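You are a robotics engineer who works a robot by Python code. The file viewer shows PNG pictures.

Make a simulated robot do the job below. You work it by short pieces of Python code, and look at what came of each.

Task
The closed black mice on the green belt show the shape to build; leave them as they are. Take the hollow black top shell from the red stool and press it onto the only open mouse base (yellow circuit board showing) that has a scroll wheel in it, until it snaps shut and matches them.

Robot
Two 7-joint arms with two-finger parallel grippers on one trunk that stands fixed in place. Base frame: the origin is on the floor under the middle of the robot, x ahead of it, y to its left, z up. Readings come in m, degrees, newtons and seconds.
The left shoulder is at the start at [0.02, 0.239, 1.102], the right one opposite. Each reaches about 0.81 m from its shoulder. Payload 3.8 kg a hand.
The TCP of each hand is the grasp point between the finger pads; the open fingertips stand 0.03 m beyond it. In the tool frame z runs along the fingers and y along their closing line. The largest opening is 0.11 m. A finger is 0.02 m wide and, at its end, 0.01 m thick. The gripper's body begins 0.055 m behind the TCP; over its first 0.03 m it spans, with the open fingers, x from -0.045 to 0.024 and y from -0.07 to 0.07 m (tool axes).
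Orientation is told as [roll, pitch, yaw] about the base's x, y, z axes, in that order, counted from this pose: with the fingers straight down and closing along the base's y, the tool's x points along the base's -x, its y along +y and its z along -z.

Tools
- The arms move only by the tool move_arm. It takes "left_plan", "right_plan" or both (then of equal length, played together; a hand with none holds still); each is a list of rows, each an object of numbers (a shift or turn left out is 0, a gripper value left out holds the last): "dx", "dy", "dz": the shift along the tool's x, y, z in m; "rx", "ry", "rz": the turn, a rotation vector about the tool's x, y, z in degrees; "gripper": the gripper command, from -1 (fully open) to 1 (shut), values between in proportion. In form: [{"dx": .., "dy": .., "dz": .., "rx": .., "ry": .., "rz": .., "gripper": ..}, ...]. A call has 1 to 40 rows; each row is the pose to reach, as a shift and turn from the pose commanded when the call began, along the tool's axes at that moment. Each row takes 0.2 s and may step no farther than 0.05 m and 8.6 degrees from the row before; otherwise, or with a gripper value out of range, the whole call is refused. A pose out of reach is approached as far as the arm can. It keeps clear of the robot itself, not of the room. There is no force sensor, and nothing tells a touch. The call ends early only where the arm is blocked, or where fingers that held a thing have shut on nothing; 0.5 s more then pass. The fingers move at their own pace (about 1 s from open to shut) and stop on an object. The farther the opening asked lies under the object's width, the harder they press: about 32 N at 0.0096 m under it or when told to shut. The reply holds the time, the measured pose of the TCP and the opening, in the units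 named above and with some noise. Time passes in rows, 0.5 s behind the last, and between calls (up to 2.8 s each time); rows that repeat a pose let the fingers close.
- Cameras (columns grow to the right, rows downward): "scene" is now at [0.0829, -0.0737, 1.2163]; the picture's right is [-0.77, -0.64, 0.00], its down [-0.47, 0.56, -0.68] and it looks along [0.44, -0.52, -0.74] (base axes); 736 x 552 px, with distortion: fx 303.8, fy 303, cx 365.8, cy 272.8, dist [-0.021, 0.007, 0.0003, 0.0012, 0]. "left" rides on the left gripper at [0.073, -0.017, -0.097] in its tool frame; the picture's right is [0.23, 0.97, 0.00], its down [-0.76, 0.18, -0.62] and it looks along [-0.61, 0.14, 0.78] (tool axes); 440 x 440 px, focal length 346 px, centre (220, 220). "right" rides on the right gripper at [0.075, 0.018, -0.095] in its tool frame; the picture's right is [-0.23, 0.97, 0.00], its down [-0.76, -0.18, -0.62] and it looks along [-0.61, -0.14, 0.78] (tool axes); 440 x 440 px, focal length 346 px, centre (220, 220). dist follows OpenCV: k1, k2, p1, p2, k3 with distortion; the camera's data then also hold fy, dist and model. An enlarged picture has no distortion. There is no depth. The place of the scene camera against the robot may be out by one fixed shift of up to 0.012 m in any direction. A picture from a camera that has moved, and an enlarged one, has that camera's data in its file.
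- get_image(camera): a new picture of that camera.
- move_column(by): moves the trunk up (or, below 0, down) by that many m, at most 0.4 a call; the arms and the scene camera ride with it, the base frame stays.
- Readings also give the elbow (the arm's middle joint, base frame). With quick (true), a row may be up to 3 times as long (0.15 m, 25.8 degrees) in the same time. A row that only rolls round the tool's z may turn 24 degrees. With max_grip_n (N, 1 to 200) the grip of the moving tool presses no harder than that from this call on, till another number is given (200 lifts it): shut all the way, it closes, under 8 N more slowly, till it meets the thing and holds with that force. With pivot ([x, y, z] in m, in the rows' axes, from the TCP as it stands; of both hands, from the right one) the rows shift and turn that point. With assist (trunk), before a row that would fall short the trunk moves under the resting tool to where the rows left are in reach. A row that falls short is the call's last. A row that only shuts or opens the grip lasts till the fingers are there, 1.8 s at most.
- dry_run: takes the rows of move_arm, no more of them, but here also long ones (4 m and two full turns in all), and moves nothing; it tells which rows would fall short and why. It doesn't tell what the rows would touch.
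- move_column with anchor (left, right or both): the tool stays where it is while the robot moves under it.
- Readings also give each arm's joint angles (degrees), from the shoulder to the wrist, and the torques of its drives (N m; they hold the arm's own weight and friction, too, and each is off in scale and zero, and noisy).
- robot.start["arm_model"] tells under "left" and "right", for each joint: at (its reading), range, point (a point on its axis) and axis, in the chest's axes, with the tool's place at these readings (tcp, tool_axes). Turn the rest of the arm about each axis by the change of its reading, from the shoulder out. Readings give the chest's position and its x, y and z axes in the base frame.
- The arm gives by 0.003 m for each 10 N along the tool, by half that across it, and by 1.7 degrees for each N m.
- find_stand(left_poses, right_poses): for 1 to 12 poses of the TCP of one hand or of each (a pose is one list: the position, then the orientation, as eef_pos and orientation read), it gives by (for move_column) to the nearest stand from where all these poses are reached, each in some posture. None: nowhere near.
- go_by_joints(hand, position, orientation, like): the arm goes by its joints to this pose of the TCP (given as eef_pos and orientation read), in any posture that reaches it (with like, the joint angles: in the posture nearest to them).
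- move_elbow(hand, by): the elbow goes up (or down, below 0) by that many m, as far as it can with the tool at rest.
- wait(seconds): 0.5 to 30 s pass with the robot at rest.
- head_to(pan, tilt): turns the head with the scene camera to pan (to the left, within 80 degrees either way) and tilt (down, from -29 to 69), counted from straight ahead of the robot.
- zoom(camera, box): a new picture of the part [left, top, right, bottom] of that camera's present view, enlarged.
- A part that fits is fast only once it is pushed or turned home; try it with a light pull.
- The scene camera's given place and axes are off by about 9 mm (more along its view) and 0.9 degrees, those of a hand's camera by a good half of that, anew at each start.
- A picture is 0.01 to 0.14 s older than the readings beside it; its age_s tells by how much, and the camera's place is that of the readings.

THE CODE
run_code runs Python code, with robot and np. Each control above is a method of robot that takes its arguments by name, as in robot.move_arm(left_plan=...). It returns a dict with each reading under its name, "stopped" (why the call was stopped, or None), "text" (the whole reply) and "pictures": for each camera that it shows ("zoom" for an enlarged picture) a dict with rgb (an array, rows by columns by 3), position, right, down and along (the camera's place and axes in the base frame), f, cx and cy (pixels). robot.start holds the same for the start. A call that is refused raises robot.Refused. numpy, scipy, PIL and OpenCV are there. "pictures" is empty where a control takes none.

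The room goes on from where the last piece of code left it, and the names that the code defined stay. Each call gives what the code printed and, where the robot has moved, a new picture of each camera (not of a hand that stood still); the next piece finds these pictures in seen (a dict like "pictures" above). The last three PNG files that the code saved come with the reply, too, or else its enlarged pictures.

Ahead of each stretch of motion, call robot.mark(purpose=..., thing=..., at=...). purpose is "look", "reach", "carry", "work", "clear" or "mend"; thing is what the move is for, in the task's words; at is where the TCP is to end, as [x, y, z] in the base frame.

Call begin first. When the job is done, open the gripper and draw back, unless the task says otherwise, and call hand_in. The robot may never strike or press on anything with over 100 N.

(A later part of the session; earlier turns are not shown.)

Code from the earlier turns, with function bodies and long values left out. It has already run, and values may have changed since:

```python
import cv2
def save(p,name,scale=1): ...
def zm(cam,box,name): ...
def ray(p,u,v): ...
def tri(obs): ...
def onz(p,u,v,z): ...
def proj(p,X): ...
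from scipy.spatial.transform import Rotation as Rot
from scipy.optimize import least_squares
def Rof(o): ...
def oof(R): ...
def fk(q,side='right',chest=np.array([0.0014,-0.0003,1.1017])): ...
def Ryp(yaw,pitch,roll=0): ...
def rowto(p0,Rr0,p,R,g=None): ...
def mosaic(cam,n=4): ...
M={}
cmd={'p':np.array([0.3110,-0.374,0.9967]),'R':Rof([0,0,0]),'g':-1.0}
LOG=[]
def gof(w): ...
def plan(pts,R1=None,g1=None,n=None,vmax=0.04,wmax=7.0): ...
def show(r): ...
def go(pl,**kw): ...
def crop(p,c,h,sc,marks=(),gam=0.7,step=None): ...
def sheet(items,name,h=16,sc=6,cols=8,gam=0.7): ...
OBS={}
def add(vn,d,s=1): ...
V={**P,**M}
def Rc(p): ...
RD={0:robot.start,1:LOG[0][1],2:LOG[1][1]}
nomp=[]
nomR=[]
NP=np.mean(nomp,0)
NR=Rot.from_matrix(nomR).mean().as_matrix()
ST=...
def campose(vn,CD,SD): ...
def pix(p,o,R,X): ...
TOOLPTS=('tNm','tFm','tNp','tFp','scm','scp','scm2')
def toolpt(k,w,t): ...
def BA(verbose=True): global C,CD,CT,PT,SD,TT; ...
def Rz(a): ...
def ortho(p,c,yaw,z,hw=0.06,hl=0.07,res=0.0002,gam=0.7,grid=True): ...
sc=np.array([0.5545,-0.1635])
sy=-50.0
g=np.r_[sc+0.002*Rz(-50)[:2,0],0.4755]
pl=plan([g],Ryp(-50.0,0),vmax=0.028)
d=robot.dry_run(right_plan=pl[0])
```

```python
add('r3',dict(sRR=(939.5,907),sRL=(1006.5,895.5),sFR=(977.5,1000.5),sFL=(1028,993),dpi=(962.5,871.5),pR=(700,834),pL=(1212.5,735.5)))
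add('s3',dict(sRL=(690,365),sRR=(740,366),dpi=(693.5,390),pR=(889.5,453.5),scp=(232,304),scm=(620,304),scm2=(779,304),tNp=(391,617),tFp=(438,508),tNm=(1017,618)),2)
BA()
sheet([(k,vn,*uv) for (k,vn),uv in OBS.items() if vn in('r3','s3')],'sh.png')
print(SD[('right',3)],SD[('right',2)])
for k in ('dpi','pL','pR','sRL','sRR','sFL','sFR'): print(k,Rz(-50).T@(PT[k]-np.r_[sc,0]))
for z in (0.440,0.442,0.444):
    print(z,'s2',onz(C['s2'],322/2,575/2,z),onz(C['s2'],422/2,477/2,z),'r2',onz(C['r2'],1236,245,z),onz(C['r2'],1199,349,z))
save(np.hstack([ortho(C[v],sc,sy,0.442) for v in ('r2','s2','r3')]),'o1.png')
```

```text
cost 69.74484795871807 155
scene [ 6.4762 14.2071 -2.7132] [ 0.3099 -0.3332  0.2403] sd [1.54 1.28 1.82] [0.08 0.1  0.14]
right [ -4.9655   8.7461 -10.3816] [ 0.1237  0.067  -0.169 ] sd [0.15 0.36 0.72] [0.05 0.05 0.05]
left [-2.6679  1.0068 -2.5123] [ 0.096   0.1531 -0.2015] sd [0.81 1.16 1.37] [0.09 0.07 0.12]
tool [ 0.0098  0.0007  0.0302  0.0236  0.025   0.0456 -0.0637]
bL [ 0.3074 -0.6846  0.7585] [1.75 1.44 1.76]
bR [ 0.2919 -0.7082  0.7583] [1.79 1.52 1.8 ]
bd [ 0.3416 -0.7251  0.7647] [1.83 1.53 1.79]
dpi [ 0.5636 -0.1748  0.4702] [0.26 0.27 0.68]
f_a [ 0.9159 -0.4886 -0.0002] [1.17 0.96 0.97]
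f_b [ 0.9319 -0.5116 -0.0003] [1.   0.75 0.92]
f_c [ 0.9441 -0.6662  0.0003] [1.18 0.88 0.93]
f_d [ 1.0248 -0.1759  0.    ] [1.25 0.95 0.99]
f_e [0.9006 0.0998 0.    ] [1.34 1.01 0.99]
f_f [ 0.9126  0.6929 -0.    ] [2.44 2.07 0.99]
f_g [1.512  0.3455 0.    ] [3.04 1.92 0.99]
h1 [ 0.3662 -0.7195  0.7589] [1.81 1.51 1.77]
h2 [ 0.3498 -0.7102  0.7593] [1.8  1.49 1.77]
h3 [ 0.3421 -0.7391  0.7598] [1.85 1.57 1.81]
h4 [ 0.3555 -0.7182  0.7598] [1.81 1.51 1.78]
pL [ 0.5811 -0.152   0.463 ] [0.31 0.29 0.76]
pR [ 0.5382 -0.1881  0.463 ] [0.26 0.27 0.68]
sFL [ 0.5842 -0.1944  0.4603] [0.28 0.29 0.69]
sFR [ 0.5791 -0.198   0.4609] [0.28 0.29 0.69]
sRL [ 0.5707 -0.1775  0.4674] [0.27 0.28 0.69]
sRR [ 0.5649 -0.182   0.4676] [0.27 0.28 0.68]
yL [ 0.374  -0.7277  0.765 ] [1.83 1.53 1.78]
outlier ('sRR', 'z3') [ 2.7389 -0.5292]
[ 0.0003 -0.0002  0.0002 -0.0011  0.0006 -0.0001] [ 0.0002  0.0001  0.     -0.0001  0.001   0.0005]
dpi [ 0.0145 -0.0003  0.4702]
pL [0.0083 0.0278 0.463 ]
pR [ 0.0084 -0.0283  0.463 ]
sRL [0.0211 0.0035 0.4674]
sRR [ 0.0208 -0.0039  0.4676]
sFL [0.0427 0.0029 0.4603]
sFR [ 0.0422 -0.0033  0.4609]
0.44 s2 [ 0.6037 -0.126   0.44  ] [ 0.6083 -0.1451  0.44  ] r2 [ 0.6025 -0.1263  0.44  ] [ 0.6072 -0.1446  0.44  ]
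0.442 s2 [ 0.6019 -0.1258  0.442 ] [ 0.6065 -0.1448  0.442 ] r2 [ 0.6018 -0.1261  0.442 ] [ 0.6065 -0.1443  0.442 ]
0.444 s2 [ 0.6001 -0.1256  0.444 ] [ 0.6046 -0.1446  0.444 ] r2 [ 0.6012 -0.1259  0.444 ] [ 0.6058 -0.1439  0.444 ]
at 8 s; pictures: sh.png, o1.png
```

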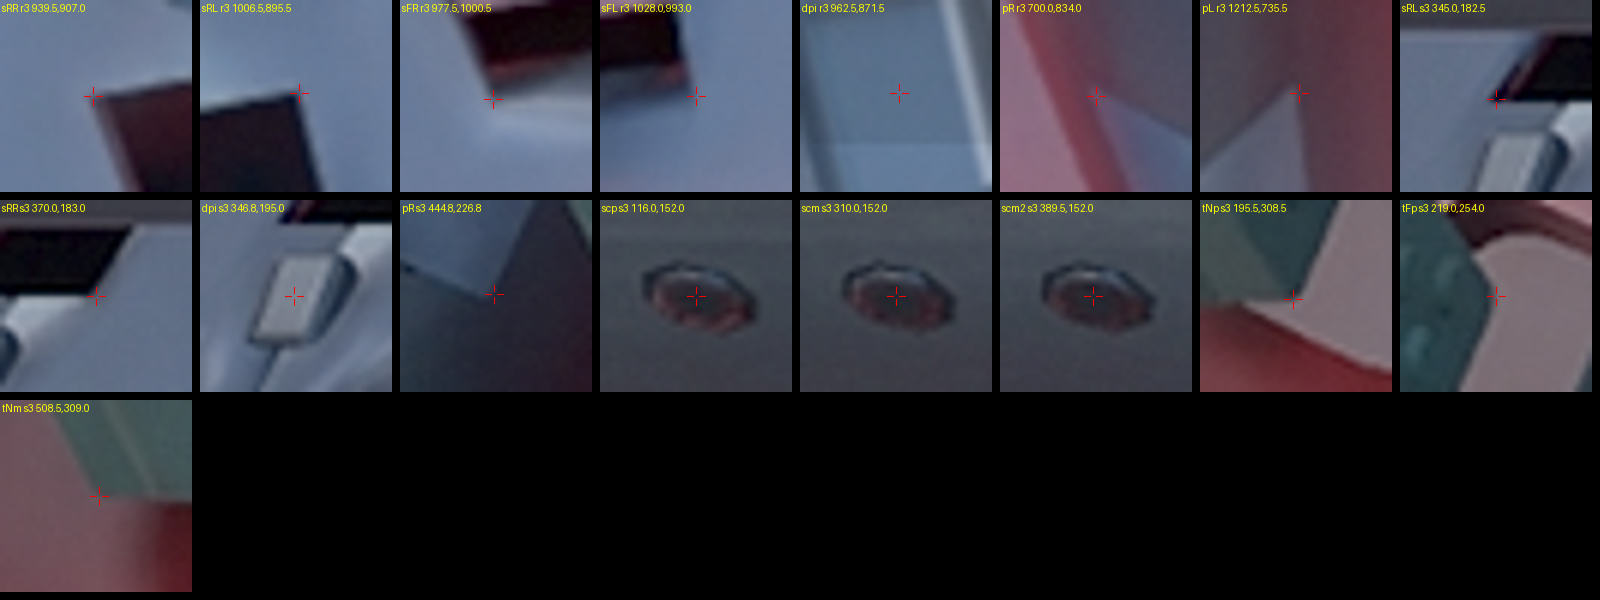

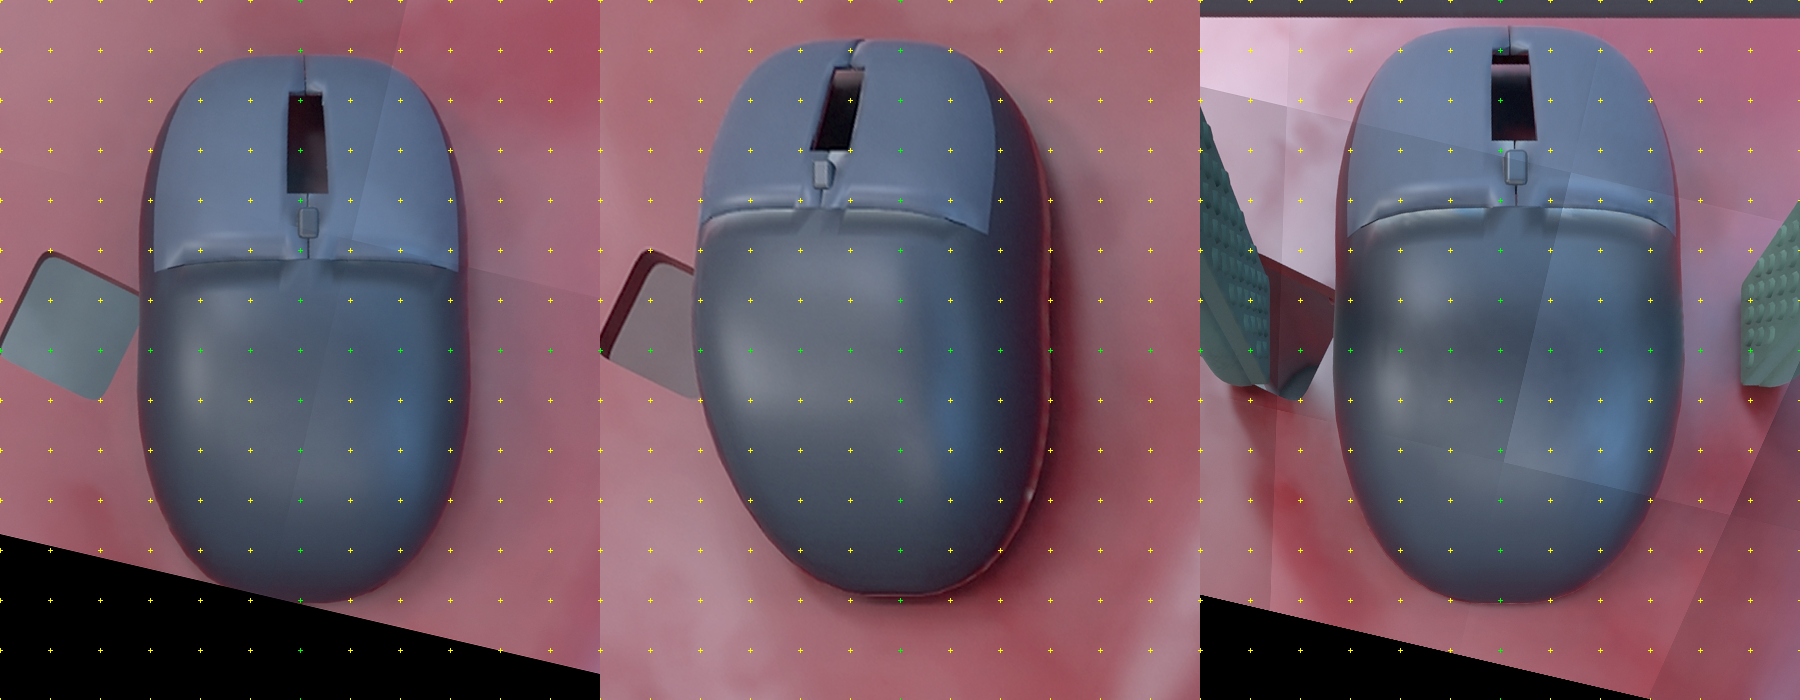

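```python
g=cmd['p']+np.array([0.0008,0.0003,-0.0012])
robot.mark(purpose='reach',thing='hollow black top shell on the red stool',at=[float(a) for a in g])
rows=[rowto(cmd['p'],cmd['R'],g,cmd['R'],gof(0.072)),rowto(cmd['p'],cmd['R'],g,cmd['R'],1.0)]
r=go((rows,g,cmd['R'],1.0),max_grip_n=25);RD[4]=r
M['r4'],_=mosaic('right');save(M['r4']['rgb'][:1200],'r4.png');V['r4']=M['r4'];ST['r4']=('right',4)
V['s4']=zm('scene',[185,285,280,356],'s4');ST['s4']=('scene',4);save(V['s4'],'s4.png',2)
```

```text
stopped None
clock 9.5
right_eef_pos [0.556, -0.1641, 0.4761]
right_orientation [0.1, 0.0, -50.0]
right_opening 0.0633
right_joint angles [55.4, 12.0, -62.2, 45.1, 53.0, -78.8, 78.4]
right_joint torques [12.38, 0.25, 3.24, 2.67, 0.03, 0.34, -0.1]
right_elbow [0.2922, -0.2802, 0.7445]
chest position [-0.0006, 0.0014, 0.9121]
trunk travel left (down, up) [-0.008, 0.562]
cmd [ 0.5566 -0.1647  0.4743] [  0.   0. -50.]
s4 {'position': array([ 0.0823, -0.0735,  1.027 ]), 'right': array([-0.7653, -0.6437, -0.0004]), 'down': array([-0.4728,  0.5625, -0.6783]), 'along': array([ 0.4368, -0.5189, -0.7348]), 'f': 2313.8, 'cx': 1391.3, 'cy': -91.9, 'age_s': 0.022, 'rgb': (550, 736, 3)}
at 10 s; pictures: scene, right, r4.png, s4.png
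```

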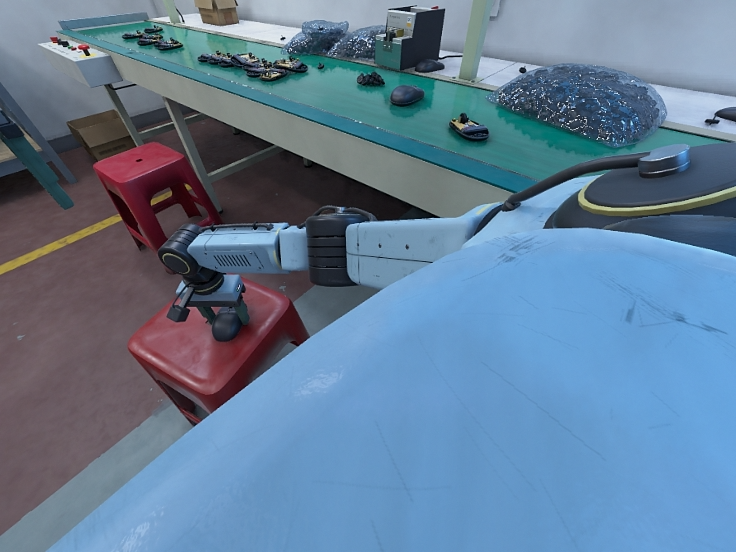

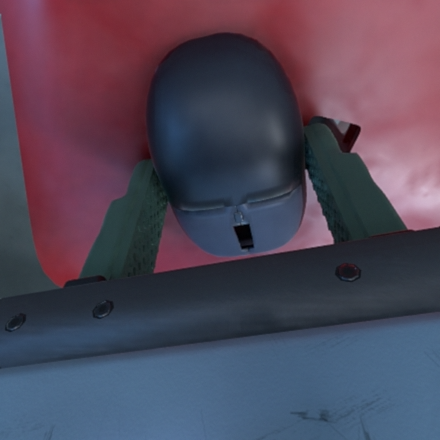

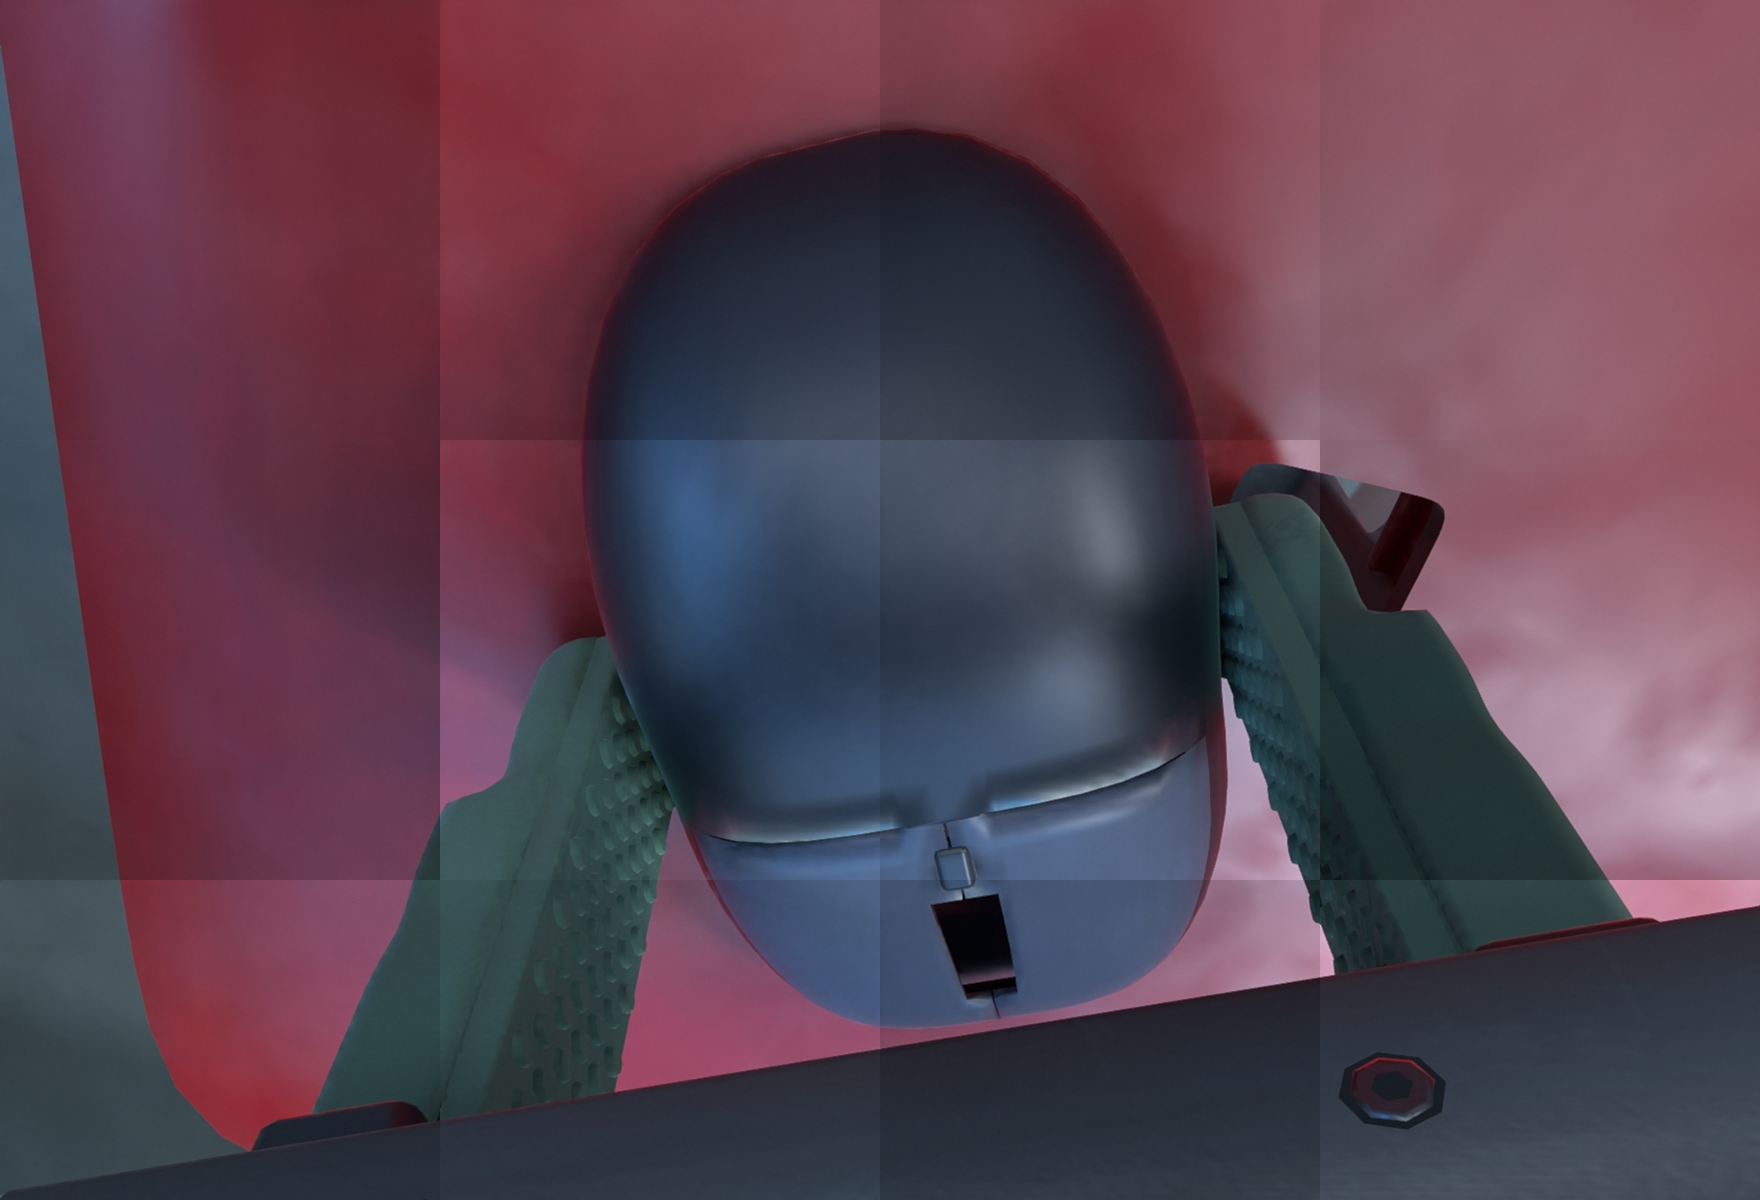

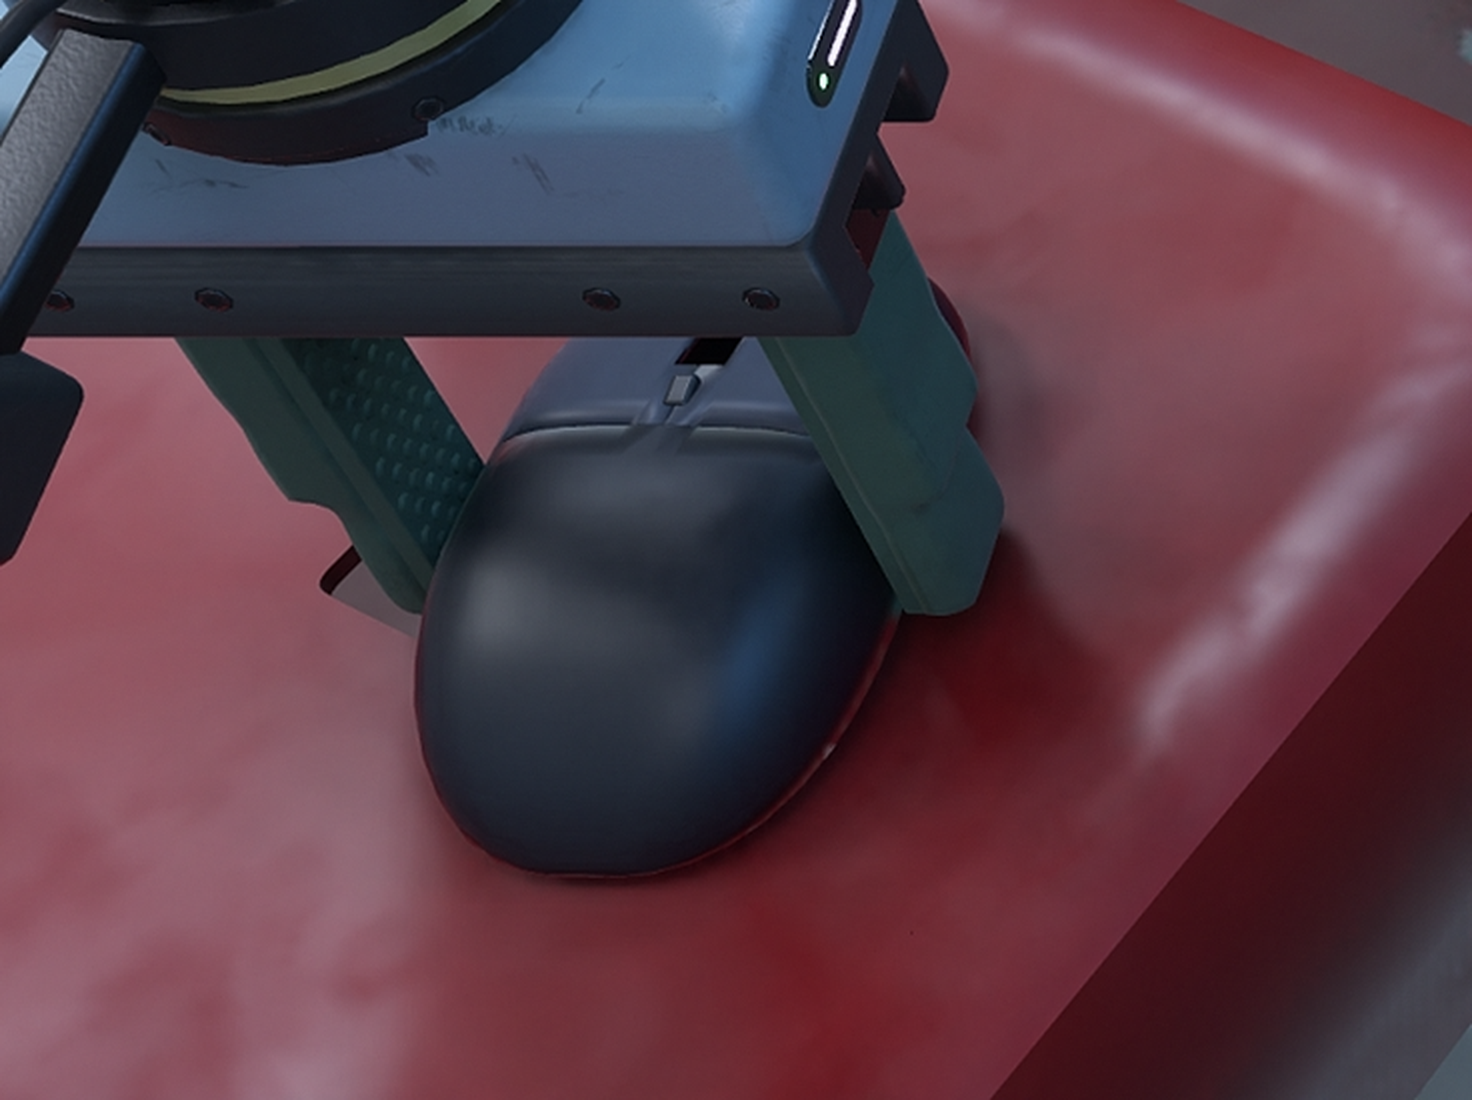

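```python
def handcam(p,R): return dict(CT,position=p+R@CT['position'],right=R@CT['right'],down=R@CT['down'],along=R@CT['along'])
bc=np.array([0.3312,-0.7181,0.760]);by=-34.0
th=np.linspace(0,2*np.pi,60);ol=np.stack([0.052*np.sign(np.cos(th))*np.abs(np.cos(th))**0.7,0.032*np.sign(np.sin(th))*np.abs(np.sin(th))**0.7,0*th],1)
im=M['r4']['rgb'].copy()
for (a,b,h),col in (((0,0.11,0.08),(255,255,0)),((0,0.13,0.11),(0,255,0)),((-0.03,0.125,0.08),(0,255,255)),((-0.02,0.10,0.06),(255,0,255)),((0,0.04,0.045),(255,255,255)),((0,0,0.03),(255,128,0))):
    p=bc+Rz(by)@[a,b,h+0.034];uv=proj(handcam(p,Ryp(by,0)),ol@Rz(by).T+bc)
    cv2.polylines(im,[uv.astype(np.int32)],True,col,2);print(p)
save(im[:1200],'sim.png',0.6)
save(np.hstack([ortho(C[v],bc,by,0.760) for v in ('z4','b2')]),'o1.png')
print('rail',onz(C['b2'],0,430,0.752),onz(C['z4'],0,418,0.752),'sample',onz(C['sample'],480,400,0.76))
```

```text
[ 0.3927 -0.6269  0.874 ]
[ 0.4039 -0.6103  0.904 ]
[ 0.3762 -0.5977  0.874 ]
[ 0.3705 -0.624   0.854 ]
[ 0.3536 -0.6849  0.839 ]
[ 0.3312 -0.7181  0.824 ]
rail [ 0.3577 -0.6102  0.752 ] [ 0.3744 -0.613   0.752 ] sample [ 0.5326 -0.7809  0.76  ]
at 10 s; pictures: sim.png, o1.png
```

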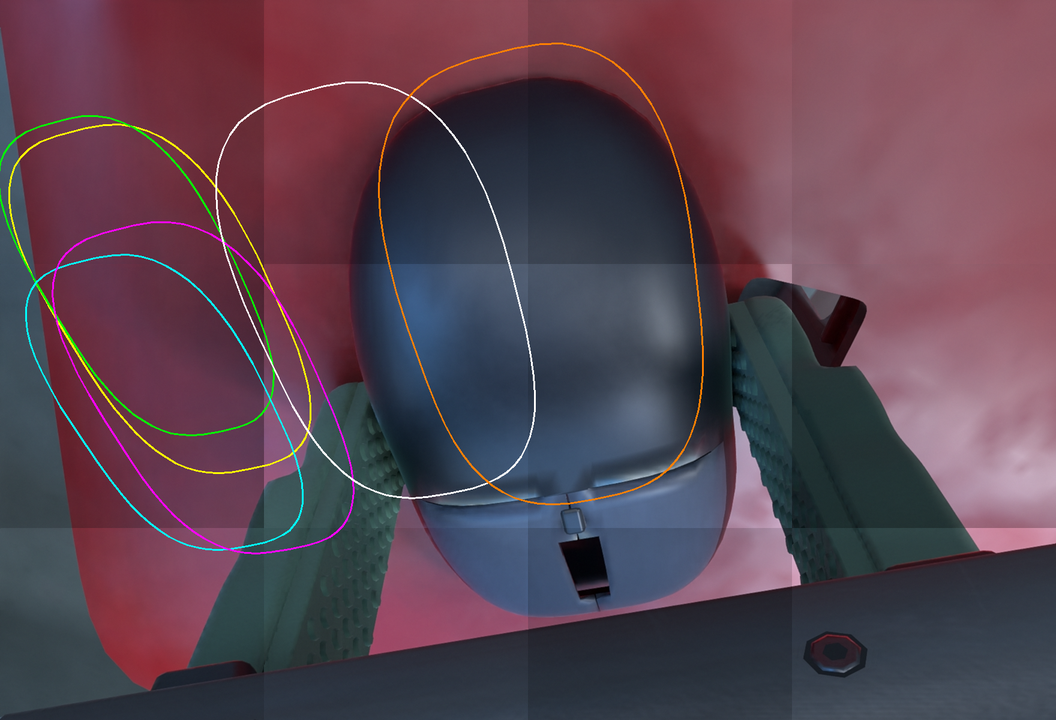

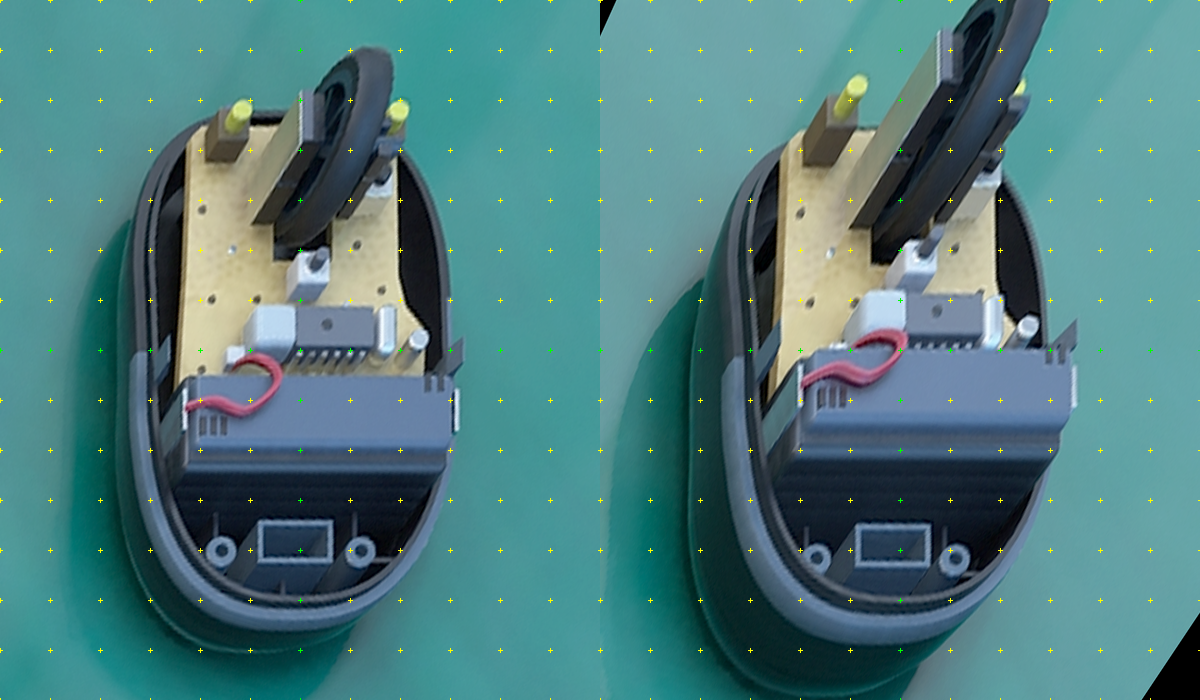

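```python
robot.mark(purpose='carry',thing='top shell to the open mouse base with the scroll wheel',at=[0.331,-0.718,0.794])
r=robot.move_column(by=0.16);show(r)
cmd['p']=np.array(r['right_eef_pos']);LOG.append((dict(cmd),r))
by=-33.7
pv=bc+Rz(by)@[0.002,0.11,0.083+0.034]
pl=plan([[0.515,-0.29,0.80],[0.455,-0.47,0.885],pv],Ryp(by,0),vmax=0.042)
d=robot.dry_run(right_plan=pl[0]);print(len(pl[0]),d['text'])
print(np.array([cmd['p']+cmd['R']@[a['dx'],a['dy'],a['dz']] for a in pl[0]]))
if 'every row' in d['text'] and r['right_opening']>0.055:
    r=go(pl);RD[5]=r
    M['r5'],_=mosaic('right');save(M['r5']['rgb'][:1200],'r5.png');V['r5']=M['r5'];ST['r5']=('right',5)
```

```text
stopped None
clock 12.0
right_eef_pos [0.5556, -0.1628, 0.6339]
right_orientation [0.0, 0.0, -50.0]
right_opening 0.0632
right_joint angles [55.6, 12.3, -63.8, 45.1, 54.2, -78.0, 78.8]
right_joint torques [17.17, 0.58, 5.18, 4.14, 0.16, 0.08, -0.09]
right_elbow [0.2938, -0.2787, 0.9015]
chest position [-0.0003, 0.0008, 1.0709]
trunk travel left (down, up) [-0.168, 0.402]
22 every row is in reach
[[ 0.555  -0.1647  0.6369]
 [ 0.5533 -0.1701  0.6455]
 [ 0.5505 -0.1787  0.6592]
 [ 0.5468 -0.1902  0.6772]
 [ 0.5422 -0.2045  0.6989]
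 [ 0.5368 -0.2217  0.7232]
 [ 0.5304 -0.2417  0.7493]
 [ 0.523  -0.265   0.7758]
 [ 0.5144 -0.2918  0.8016]
 [ 0.5047 -0.3223  0.8254]
 [ 0.494  -0.3558  0.8462]
 [ 0.4823 -0.3911  0.8632]
 [ 0.4702 -0.4271  0.8758]
 [ 0.4577 -0.4625  0.8839]
 [ 0.4454 -0.4961  0.8874]
 [ 0.4335 -0.5273  0.8877]
 [ 0.4226 -0.5554  0.886 ]
 [ 0.413  -0.5798  0.8835]
 [ 0.405  -0.5998  0.881 ]
 [ 0.399  -0.6149  0.8788]
 [ 0.3952 -0.6244  0.8775]
 [ 0.3939 -0.6277  0.877 ]]
stopped None
clock 16.9
right_eef_pos [0.3936, -0.628, 0.8775]
right_orientation [0.1, -0.2, -34.0]
right_opening 0.0632
right_joint angles [53.3, 77.2, -43.7, 71.1, 79.3, -97.0, 24.1]
right_joint torques [8.81, 10.76, 7.53, 2.02, 0.05, 0.12, -0.01]
right_elbow [0.1061, -0.5481, 1.0358]
chest position [-0.0004, 0.0008, 1.0713]
trunk travel left (down, up) [-0.168, 0.402]
cmd [ 0.3939 -0.6277  0.877 ] [  0.    0.  -33.7]
at 17 s; pictures: scene, right, left, r5.png
```

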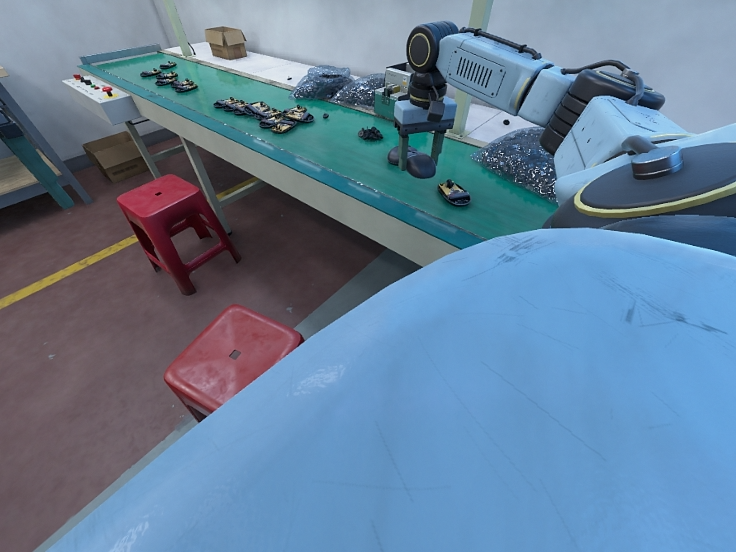

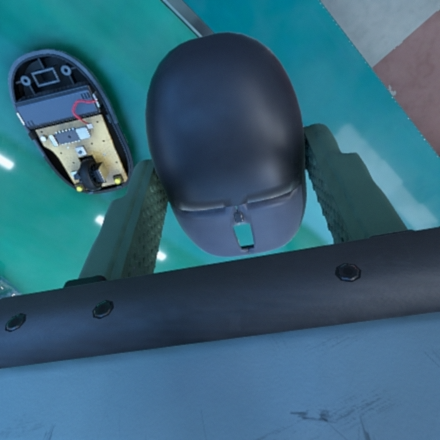

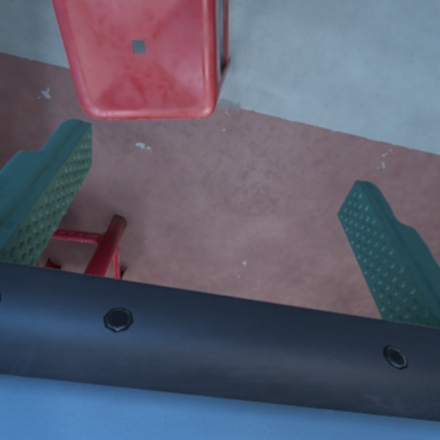

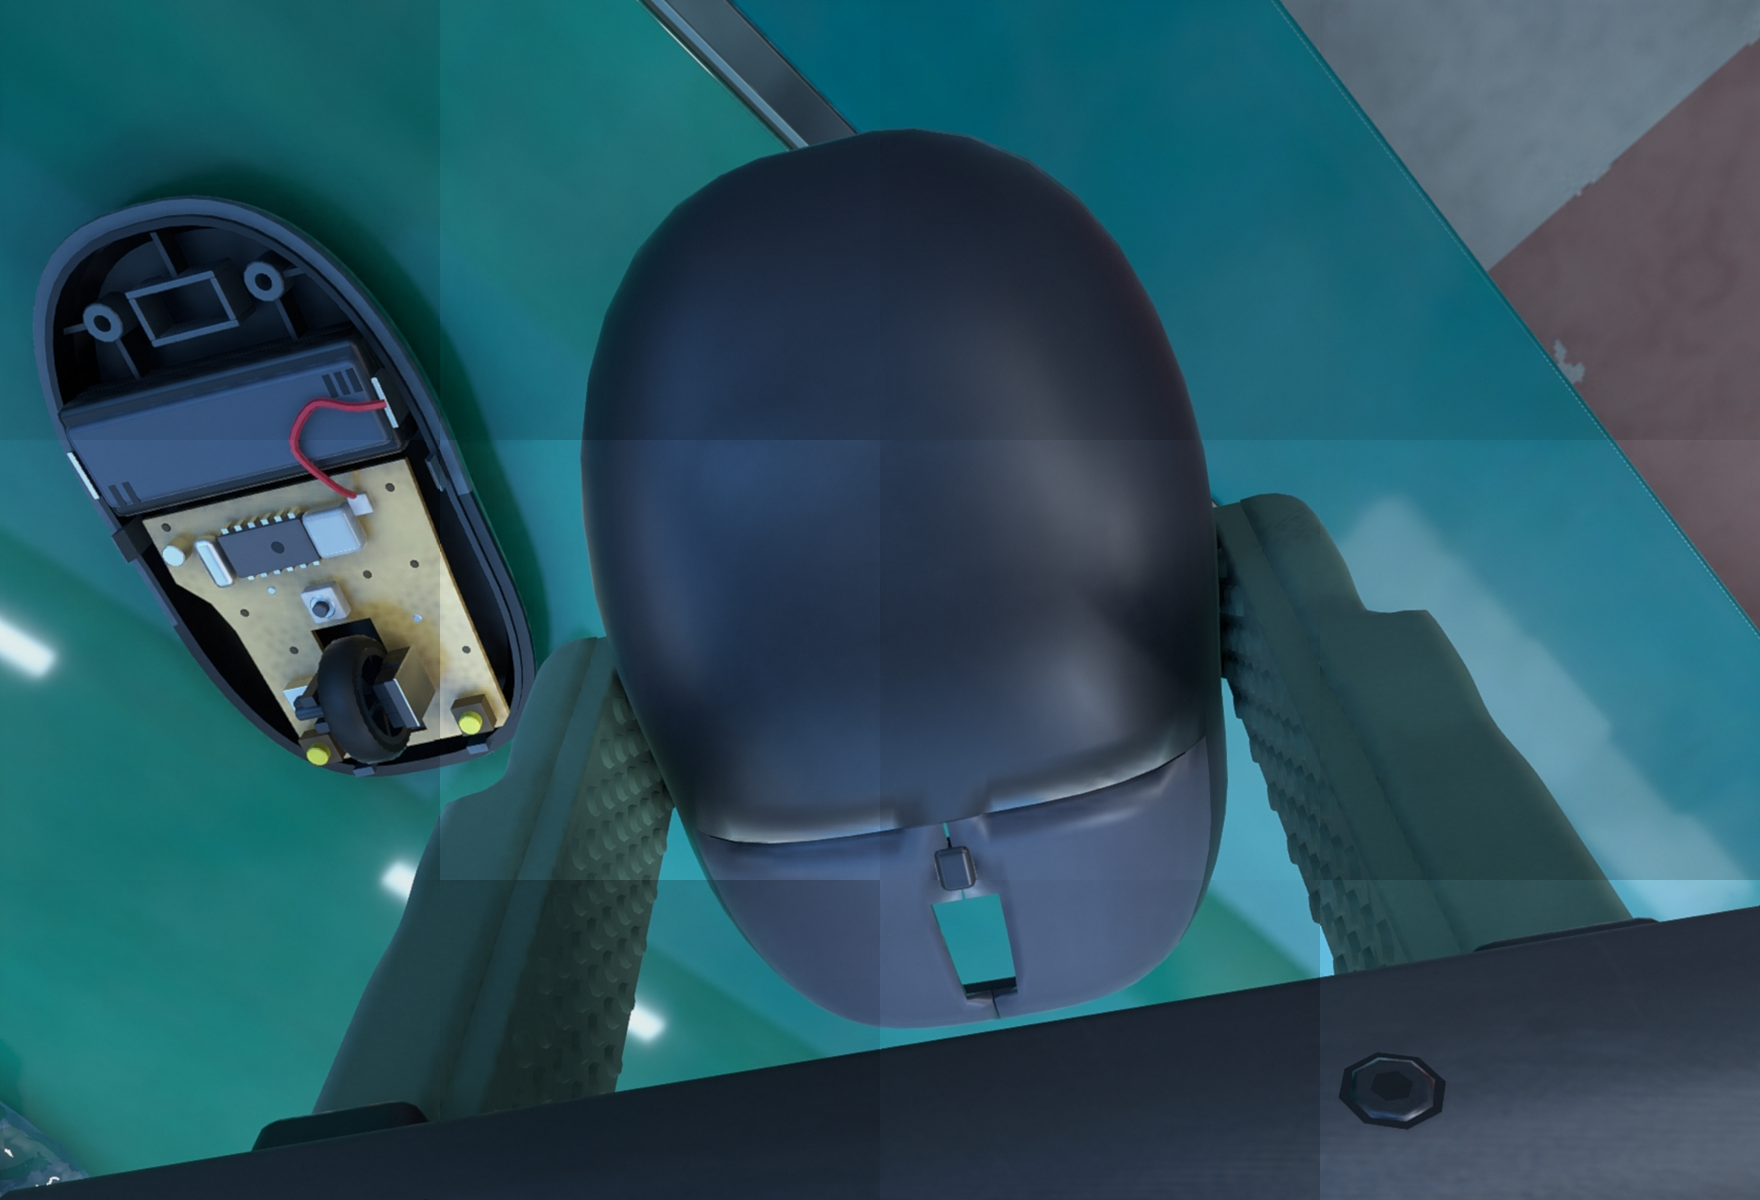

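```python
V['s5']=zm('scene',[370,120,490,210],'s5');ST['s5']=('scene',5);save(V['s5'],'s5.png',2)
V['b5']=zm('scene',[415,165,495,225],'b5');ST['b5']=('scene',5);save(V['b5'],'b5.png',2)
save(V['z4'],'z4b.png',2)
```

```text
s5 {'position': array([ 0.0828, -0.0736,  1.1867]), 'right': array([-0.7653, -0.6436, -0.0001]), 'down': array([-0.4731,  0.5627, -0.6779]), 'along': array([ 0.4364, -0.5188, -0.7351]), 'f': 1831.4, 'cx': -21.1, 'cy': 930.3, 'age_s': 0.04, 'rgb': (550, 736, 3)}
b5 {'position': array([ 0.0828, -0.0736,  1.1867]), 'right': array([-0.7653, -0.6436, -0.0001]), 'down': array([-0.4731,  0.5627, -0.6779]), 'along': array([ 0.4364, -0.5188, -0.7351]), 'f': 2754.7, 'cx': -443.3, 'cy': 985.0, 'age_s': 0.04, 'rgb': (550, 736, 3)}
at 17 s; pictures: s5.png, b5.png, z4b.png
```

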